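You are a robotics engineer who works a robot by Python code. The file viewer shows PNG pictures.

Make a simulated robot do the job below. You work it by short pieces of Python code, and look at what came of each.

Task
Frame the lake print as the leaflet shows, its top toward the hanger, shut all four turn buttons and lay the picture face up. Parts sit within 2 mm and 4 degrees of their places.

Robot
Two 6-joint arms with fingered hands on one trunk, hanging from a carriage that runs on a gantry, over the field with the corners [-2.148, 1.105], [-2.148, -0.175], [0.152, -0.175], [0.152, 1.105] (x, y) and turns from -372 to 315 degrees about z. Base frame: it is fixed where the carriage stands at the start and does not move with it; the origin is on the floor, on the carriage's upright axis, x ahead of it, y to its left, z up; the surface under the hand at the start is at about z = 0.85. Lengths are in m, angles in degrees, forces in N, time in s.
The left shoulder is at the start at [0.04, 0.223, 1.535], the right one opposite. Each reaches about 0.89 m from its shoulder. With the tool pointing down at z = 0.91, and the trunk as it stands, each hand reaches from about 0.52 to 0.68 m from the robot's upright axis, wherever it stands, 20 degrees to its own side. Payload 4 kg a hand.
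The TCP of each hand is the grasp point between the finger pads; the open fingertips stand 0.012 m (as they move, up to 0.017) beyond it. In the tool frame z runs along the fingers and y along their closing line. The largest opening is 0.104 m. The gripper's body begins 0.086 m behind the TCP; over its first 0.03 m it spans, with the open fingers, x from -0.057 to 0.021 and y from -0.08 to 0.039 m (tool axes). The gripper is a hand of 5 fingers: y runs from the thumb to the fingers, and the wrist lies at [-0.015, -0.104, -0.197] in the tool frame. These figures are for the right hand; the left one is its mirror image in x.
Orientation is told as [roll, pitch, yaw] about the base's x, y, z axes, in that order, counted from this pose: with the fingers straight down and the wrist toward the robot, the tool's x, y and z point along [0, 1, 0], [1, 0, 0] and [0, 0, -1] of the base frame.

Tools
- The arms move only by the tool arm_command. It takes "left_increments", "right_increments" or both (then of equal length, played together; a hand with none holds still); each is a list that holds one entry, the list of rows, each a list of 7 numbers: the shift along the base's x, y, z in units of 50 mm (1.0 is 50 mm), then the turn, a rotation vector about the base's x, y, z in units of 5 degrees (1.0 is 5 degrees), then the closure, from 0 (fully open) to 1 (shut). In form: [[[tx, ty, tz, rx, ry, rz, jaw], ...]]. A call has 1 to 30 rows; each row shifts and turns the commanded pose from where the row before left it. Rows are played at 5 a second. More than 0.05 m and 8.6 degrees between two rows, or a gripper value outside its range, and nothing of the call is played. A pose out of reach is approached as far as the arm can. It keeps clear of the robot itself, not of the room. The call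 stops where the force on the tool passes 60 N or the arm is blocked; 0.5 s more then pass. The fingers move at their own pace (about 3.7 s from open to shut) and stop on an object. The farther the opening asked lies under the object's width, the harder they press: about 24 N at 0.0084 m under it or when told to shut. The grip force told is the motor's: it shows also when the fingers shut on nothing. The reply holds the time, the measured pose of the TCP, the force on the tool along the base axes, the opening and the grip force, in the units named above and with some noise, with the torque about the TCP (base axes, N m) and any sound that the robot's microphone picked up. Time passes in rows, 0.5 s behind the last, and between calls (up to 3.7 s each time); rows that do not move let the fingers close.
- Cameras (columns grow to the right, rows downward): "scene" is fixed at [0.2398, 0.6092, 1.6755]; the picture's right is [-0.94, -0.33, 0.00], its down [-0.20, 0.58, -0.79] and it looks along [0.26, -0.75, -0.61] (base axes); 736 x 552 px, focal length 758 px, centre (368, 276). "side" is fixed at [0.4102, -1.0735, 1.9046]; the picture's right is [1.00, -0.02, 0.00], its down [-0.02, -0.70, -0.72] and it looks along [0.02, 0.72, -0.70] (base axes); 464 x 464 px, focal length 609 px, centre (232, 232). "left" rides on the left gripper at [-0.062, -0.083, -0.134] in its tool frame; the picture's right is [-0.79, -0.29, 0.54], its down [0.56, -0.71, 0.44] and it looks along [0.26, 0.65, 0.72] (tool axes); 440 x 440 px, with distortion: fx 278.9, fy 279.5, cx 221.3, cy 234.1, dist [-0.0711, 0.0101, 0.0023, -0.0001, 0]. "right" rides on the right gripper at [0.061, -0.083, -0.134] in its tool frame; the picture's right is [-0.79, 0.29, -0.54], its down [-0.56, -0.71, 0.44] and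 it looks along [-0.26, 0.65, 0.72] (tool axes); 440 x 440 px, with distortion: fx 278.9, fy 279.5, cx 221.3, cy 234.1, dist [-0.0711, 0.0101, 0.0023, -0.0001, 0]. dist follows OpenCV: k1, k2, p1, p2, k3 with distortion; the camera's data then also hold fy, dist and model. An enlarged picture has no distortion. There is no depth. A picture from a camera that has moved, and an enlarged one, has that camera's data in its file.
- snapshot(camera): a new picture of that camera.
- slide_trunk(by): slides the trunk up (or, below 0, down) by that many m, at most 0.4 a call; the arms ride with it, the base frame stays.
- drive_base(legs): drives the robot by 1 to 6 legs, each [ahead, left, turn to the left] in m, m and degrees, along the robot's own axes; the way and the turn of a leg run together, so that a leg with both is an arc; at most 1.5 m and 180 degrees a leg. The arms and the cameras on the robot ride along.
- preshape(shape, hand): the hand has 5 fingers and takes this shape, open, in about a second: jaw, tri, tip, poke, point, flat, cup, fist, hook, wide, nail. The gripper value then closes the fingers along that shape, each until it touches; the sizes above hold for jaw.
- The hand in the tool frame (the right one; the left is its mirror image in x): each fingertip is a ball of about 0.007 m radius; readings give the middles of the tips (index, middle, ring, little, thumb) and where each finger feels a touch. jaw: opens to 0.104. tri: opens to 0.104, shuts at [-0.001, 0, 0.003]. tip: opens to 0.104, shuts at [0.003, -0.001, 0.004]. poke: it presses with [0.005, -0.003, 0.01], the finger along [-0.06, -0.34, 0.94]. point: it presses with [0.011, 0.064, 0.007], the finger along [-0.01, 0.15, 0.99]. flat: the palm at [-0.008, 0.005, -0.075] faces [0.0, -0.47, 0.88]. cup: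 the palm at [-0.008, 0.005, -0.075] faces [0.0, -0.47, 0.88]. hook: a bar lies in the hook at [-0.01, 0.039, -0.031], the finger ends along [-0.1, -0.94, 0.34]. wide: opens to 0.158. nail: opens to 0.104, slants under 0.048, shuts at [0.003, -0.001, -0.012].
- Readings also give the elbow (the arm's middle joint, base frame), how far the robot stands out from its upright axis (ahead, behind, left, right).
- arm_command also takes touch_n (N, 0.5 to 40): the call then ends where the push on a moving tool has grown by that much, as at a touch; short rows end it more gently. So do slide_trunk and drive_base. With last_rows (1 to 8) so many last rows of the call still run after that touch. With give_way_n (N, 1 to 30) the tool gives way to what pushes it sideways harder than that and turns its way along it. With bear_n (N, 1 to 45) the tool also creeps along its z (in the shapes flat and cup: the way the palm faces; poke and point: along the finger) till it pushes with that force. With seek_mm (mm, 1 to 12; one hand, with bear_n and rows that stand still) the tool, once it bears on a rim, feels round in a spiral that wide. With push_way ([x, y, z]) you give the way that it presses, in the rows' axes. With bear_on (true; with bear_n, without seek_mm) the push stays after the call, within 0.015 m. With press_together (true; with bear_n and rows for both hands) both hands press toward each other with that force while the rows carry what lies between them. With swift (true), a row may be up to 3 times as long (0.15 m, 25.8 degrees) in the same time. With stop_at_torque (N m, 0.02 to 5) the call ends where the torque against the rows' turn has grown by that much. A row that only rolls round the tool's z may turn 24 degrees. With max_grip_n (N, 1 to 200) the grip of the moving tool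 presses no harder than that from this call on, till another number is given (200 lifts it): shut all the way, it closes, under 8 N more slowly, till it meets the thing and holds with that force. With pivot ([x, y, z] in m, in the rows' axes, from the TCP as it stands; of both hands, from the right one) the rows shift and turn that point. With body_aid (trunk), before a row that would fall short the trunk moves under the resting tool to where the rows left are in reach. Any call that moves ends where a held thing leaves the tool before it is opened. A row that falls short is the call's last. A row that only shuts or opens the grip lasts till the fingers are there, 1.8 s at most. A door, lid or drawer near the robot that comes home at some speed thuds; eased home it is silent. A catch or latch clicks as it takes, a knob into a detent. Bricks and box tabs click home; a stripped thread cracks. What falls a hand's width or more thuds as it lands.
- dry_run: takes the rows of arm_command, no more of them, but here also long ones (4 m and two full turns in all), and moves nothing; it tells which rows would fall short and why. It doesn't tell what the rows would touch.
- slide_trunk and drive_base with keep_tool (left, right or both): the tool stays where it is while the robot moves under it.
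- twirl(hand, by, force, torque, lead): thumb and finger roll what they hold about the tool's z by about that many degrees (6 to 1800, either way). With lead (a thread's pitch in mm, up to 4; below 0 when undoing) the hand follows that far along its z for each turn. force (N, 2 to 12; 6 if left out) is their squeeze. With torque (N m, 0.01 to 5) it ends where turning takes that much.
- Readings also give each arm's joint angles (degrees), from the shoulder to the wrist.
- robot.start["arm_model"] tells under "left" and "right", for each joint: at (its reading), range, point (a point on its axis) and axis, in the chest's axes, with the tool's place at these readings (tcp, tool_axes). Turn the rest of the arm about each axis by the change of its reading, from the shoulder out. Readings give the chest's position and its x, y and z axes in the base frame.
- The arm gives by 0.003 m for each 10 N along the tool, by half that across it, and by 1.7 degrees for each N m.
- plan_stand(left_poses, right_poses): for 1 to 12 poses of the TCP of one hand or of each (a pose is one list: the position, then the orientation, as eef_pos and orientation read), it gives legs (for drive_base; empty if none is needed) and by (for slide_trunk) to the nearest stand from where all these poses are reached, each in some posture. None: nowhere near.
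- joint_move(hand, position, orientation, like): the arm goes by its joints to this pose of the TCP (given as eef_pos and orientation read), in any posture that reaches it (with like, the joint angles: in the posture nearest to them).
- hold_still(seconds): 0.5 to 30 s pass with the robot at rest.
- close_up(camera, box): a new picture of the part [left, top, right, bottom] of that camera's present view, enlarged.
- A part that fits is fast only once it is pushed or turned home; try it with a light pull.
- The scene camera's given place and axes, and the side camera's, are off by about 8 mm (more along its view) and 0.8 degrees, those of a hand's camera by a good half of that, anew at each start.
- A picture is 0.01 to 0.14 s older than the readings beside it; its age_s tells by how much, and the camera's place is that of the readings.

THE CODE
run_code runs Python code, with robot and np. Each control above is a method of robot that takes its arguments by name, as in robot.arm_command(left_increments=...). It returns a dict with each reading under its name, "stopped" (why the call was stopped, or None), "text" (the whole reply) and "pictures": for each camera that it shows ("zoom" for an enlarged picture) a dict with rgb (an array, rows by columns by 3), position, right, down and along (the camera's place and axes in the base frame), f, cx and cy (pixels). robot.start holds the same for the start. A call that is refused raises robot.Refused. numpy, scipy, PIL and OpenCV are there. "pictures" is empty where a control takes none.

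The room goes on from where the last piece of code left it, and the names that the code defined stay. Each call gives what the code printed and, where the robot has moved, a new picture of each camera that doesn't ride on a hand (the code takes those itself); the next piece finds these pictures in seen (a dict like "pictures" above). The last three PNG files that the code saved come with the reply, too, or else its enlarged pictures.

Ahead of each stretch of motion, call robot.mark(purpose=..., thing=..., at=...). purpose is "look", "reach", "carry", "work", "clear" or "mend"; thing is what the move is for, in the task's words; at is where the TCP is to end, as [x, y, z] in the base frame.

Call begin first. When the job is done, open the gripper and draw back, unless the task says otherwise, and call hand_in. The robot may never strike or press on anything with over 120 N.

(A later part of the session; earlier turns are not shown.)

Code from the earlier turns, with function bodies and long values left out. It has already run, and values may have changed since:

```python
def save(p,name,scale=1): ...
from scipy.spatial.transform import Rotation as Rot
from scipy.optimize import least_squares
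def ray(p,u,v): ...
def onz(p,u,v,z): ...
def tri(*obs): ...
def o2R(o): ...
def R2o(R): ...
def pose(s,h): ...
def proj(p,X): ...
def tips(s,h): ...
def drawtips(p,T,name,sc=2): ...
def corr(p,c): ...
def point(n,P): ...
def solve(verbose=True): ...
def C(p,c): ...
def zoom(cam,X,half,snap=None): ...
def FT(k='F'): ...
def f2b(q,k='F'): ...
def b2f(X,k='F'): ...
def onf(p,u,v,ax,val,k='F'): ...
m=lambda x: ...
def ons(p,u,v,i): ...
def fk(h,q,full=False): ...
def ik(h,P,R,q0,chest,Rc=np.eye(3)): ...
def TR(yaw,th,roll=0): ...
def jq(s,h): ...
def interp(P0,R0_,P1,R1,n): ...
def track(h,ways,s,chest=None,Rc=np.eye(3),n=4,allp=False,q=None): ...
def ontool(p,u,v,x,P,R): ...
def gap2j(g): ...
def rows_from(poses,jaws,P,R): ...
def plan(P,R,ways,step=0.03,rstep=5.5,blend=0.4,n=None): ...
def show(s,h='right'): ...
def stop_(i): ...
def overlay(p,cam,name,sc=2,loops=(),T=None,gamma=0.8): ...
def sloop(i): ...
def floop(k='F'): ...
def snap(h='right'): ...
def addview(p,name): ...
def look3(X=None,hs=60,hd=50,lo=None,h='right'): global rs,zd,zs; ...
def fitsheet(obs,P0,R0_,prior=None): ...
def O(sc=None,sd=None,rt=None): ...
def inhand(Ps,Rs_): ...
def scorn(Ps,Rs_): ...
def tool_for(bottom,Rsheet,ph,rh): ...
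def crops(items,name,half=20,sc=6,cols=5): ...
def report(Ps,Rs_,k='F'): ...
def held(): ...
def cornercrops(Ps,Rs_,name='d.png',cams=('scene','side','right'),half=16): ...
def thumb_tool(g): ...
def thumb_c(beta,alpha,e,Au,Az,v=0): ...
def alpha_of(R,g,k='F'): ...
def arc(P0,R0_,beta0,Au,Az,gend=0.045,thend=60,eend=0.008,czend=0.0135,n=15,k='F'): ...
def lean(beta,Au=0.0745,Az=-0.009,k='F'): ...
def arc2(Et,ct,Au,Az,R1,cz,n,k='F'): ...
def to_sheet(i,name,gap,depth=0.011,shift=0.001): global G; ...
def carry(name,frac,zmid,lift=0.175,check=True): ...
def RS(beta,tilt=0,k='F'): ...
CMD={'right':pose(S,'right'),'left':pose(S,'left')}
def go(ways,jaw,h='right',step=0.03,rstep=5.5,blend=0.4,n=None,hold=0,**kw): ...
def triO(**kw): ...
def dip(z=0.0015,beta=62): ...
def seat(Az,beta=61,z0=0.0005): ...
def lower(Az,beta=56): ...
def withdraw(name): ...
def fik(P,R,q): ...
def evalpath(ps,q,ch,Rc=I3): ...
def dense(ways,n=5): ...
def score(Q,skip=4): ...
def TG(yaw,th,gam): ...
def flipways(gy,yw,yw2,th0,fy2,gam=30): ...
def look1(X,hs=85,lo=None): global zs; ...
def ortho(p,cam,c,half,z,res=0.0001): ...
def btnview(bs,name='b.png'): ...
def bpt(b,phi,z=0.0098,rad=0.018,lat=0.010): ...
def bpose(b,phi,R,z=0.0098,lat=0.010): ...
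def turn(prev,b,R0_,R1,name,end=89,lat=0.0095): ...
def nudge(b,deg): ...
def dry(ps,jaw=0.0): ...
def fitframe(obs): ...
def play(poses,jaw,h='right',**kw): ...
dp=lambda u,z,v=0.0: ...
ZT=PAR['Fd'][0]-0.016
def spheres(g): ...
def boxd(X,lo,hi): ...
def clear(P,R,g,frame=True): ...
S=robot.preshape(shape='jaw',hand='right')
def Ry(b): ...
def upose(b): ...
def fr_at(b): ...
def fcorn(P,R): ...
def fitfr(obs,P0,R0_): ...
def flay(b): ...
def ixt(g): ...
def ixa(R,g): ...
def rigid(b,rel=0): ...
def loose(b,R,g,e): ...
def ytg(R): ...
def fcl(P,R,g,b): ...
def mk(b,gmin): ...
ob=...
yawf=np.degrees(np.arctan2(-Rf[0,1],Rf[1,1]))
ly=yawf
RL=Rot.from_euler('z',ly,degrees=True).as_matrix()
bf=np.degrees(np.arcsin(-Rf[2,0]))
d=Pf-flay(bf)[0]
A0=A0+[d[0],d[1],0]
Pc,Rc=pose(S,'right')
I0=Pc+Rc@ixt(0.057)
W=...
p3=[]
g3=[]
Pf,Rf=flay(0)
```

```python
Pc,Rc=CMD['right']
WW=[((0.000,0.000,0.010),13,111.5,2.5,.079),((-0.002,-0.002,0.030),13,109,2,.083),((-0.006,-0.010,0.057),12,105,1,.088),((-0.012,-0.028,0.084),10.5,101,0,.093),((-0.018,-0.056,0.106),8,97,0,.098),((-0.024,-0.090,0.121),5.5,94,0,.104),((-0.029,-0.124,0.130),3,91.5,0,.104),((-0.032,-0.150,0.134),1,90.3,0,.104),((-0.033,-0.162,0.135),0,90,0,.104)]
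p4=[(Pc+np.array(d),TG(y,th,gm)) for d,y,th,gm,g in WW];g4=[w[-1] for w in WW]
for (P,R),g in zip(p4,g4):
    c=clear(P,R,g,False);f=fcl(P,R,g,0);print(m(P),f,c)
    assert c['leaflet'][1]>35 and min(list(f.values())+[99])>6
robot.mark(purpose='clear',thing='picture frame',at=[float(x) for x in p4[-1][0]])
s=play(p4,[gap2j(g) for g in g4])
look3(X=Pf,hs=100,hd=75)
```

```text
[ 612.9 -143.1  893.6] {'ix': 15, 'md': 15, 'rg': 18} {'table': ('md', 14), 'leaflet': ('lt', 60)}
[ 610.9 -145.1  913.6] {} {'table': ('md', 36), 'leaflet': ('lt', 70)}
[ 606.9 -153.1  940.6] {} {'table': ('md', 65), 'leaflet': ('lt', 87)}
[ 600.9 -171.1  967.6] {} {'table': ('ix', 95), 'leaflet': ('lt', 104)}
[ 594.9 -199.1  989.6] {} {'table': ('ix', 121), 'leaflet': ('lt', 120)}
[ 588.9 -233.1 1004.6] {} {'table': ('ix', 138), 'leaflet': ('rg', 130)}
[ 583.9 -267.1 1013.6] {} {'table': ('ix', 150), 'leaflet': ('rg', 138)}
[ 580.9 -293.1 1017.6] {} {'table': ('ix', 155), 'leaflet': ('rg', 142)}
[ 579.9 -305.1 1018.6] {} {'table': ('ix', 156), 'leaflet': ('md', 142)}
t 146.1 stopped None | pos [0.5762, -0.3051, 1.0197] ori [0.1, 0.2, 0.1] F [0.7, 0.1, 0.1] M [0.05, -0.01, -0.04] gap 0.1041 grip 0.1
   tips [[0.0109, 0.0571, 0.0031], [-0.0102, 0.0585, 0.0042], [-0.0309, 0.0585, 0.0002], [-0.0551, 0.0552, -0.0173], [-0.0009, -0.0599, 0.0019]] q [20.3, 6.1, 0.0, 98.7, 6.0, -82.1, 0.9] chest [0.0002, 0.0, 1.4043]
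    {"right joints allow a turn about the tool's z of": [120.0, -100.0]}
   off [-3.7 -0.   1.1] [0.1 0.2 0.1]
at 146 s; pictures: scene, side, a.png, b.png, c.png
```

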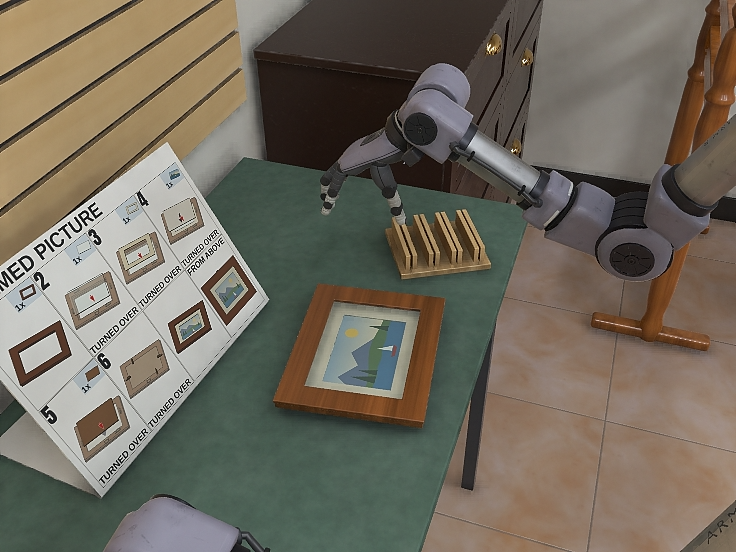

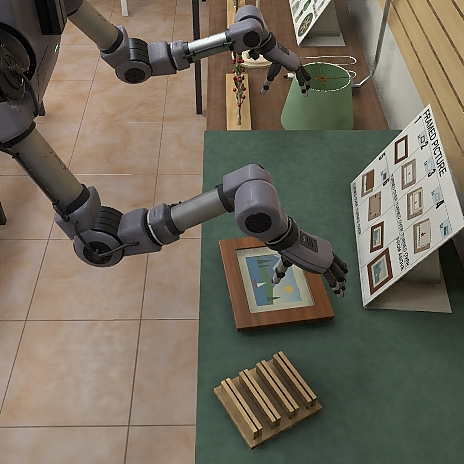

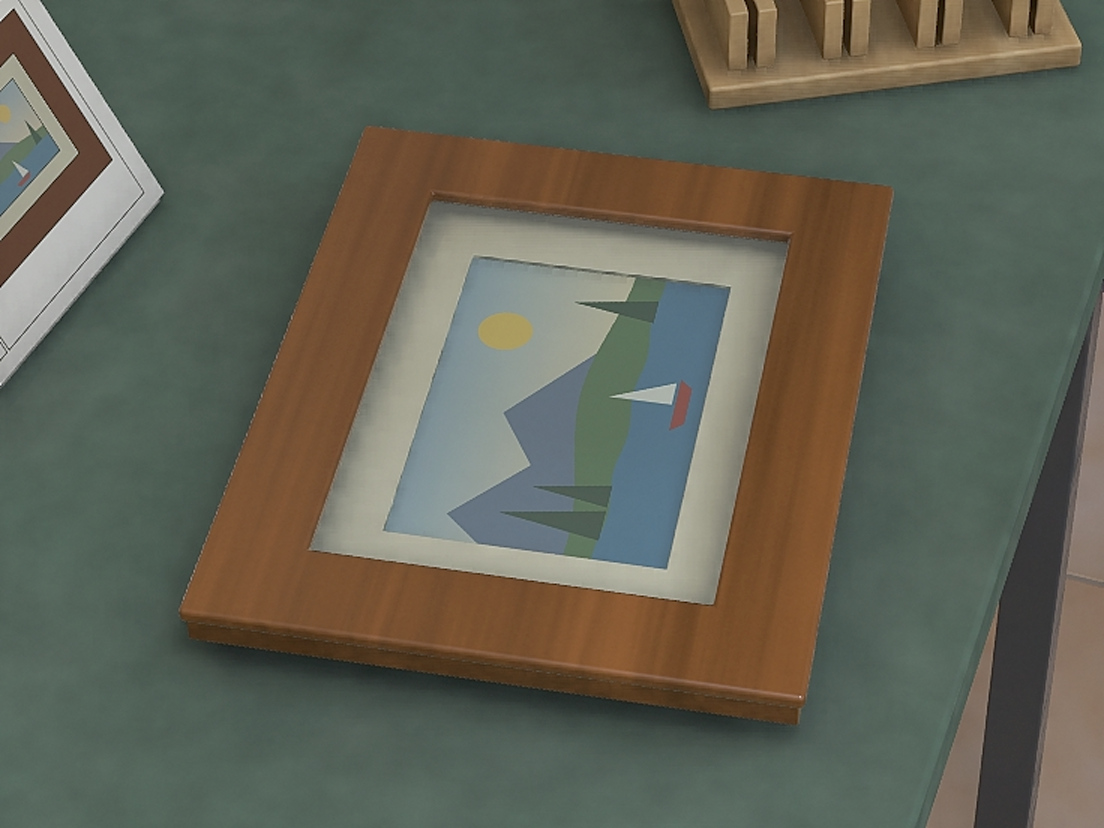

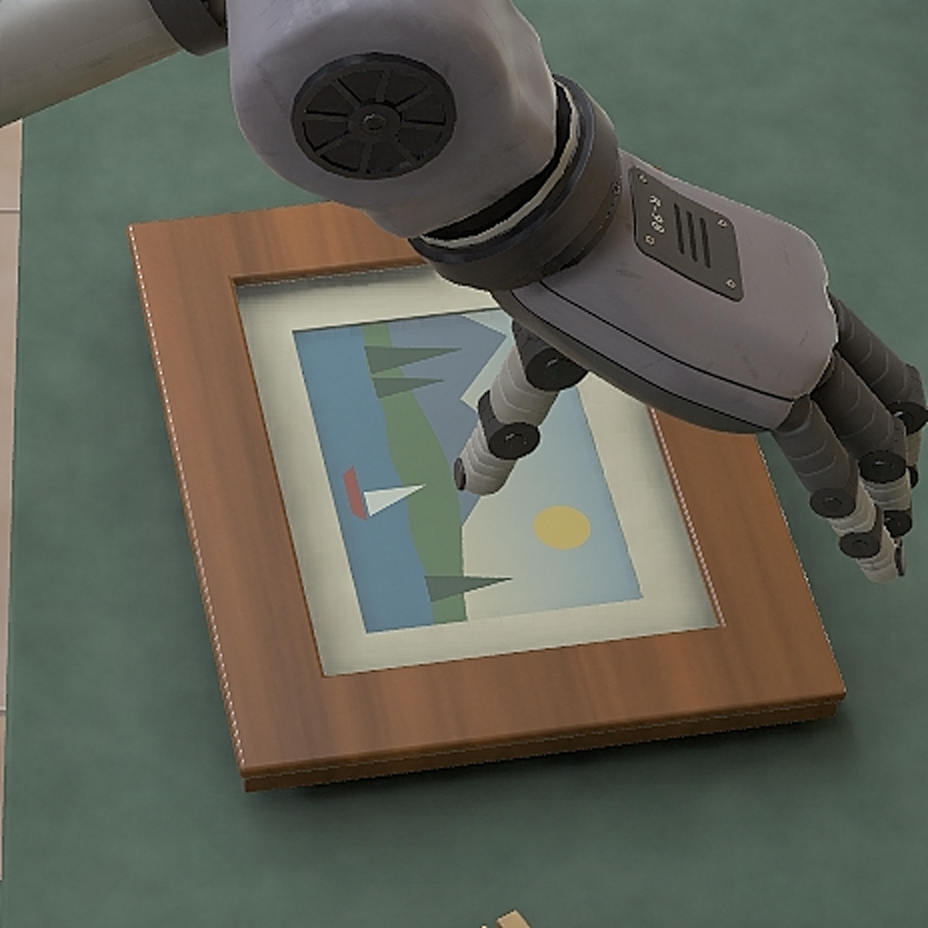

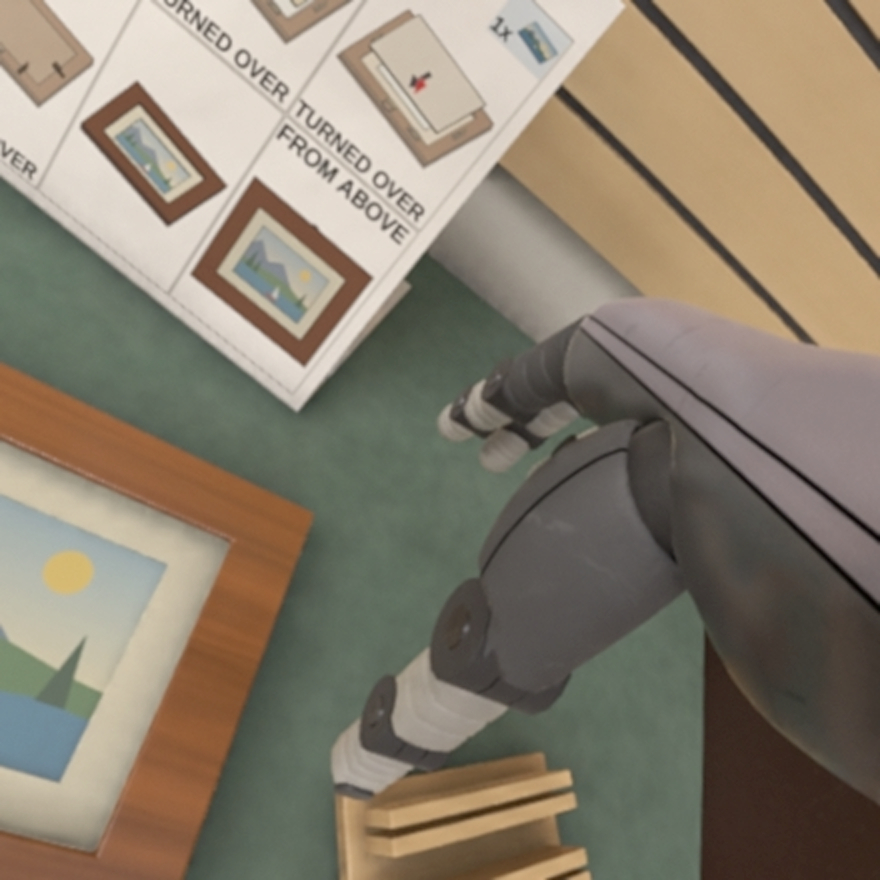

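```python
ob=O({'f-+':(179,612),'b-+':(187,639),'f--':(365,125),'f+-':(893,186),'f++':(805,700),'b++':(798,725)},{'f--':(848,695),'b--':(838,715),'f++':(128,223),'f+-':(240,770),'b+-':(246,792)},{'f--':(314,514)})
Pf,Rf=fitfr(ob,Pf,Rf)
def tri2(sc,sd,rt=None):
    o=O({'b++':sc},{'b++':sd} if sd else {},{'b++':rt} if rt else {})
    qs=[C(p,c) for n,c,p,u,v in o]
    r=least_squares(lambda X:np.ravel([proj(q,X)[0]-[u,v] for q,(n,c,p,u,v) in zip(qs,o)]),Pf,x_scale=0.01)
    return m((r.x-Pf)@Rf),np.round(r.fun,1)
for n,a,b in [('mat TL',(384,530),(550,302)),('mat TR',(473,255),(643,598)),('mat BR',(731,286),(366,633)),('mat BL',(667,569),(292,330)),('sun',(506,331),(562,527)),('sail',(610,397),(426,485)),('peak',(447,513),(506,334)),('peak2',(504,412),(514,442)),
              ('win TL',(309,550),(597,236)),('win TR',(432,191),(724,626)),('win BR',(793,233),(323,677)),('win BL',(715,605),(229,276))]:
    print(n,*tri2(a,b))
from PIL import Image
a=robot.start['pictures']['scene']['rgb'];b=robot.snapshot(camera='scene')['pictures']['scene']['rgb']
Image.fromarray(np.hstack([a,b]).astype('uint8')).save('a.png')
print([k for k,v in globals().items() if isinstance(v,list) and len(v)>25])
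```

```text
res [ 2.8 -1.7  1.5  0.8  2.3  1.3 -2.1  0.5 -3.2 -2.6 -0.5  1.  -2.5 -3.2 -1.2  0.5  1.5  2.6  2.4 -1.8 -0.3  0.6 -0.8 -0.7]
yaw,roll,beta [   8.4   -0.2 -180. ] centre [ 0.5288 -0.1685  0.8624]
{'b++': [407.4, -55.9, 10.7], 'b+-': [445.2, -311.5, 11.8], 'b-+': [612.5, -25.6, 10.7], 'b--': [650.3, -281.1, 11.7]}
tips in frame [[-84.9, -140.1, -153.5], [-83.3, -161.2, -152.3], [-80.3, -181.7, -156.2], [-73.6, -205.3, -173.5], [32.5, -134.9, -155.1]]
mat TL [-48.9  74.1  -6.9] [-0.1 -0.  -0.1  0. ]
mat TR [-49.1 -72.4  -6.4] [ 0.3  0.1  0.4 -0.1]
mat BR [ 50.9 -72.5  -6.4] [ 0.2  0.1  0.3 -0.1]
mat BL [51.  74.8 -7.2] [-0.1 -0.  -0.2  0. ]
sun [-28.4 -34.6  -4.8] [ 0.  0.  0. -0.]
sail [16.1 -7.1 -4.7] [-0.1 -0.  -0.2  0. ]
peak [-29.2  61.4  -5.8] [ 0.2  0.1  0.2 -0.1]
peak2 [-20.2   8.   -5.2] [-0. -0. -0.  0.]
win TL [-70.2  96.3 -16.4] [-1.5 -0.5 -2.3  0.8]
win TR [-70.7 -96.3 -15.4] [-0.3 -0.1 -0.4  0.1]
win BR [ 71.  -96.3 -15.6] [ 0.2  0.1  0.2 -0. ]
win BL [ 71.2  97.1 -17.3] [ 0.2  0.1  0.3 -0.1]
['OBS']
at 146 s; pictures: a.png
```

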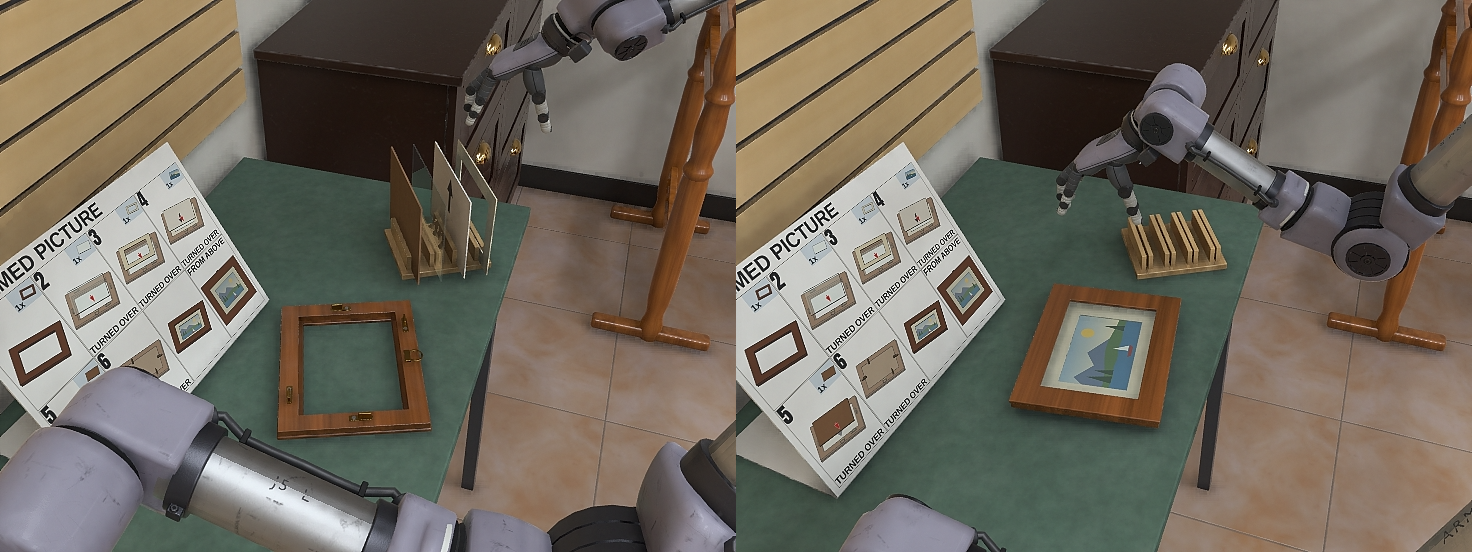

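Request:
hand_in()

```text
Handed in.
```

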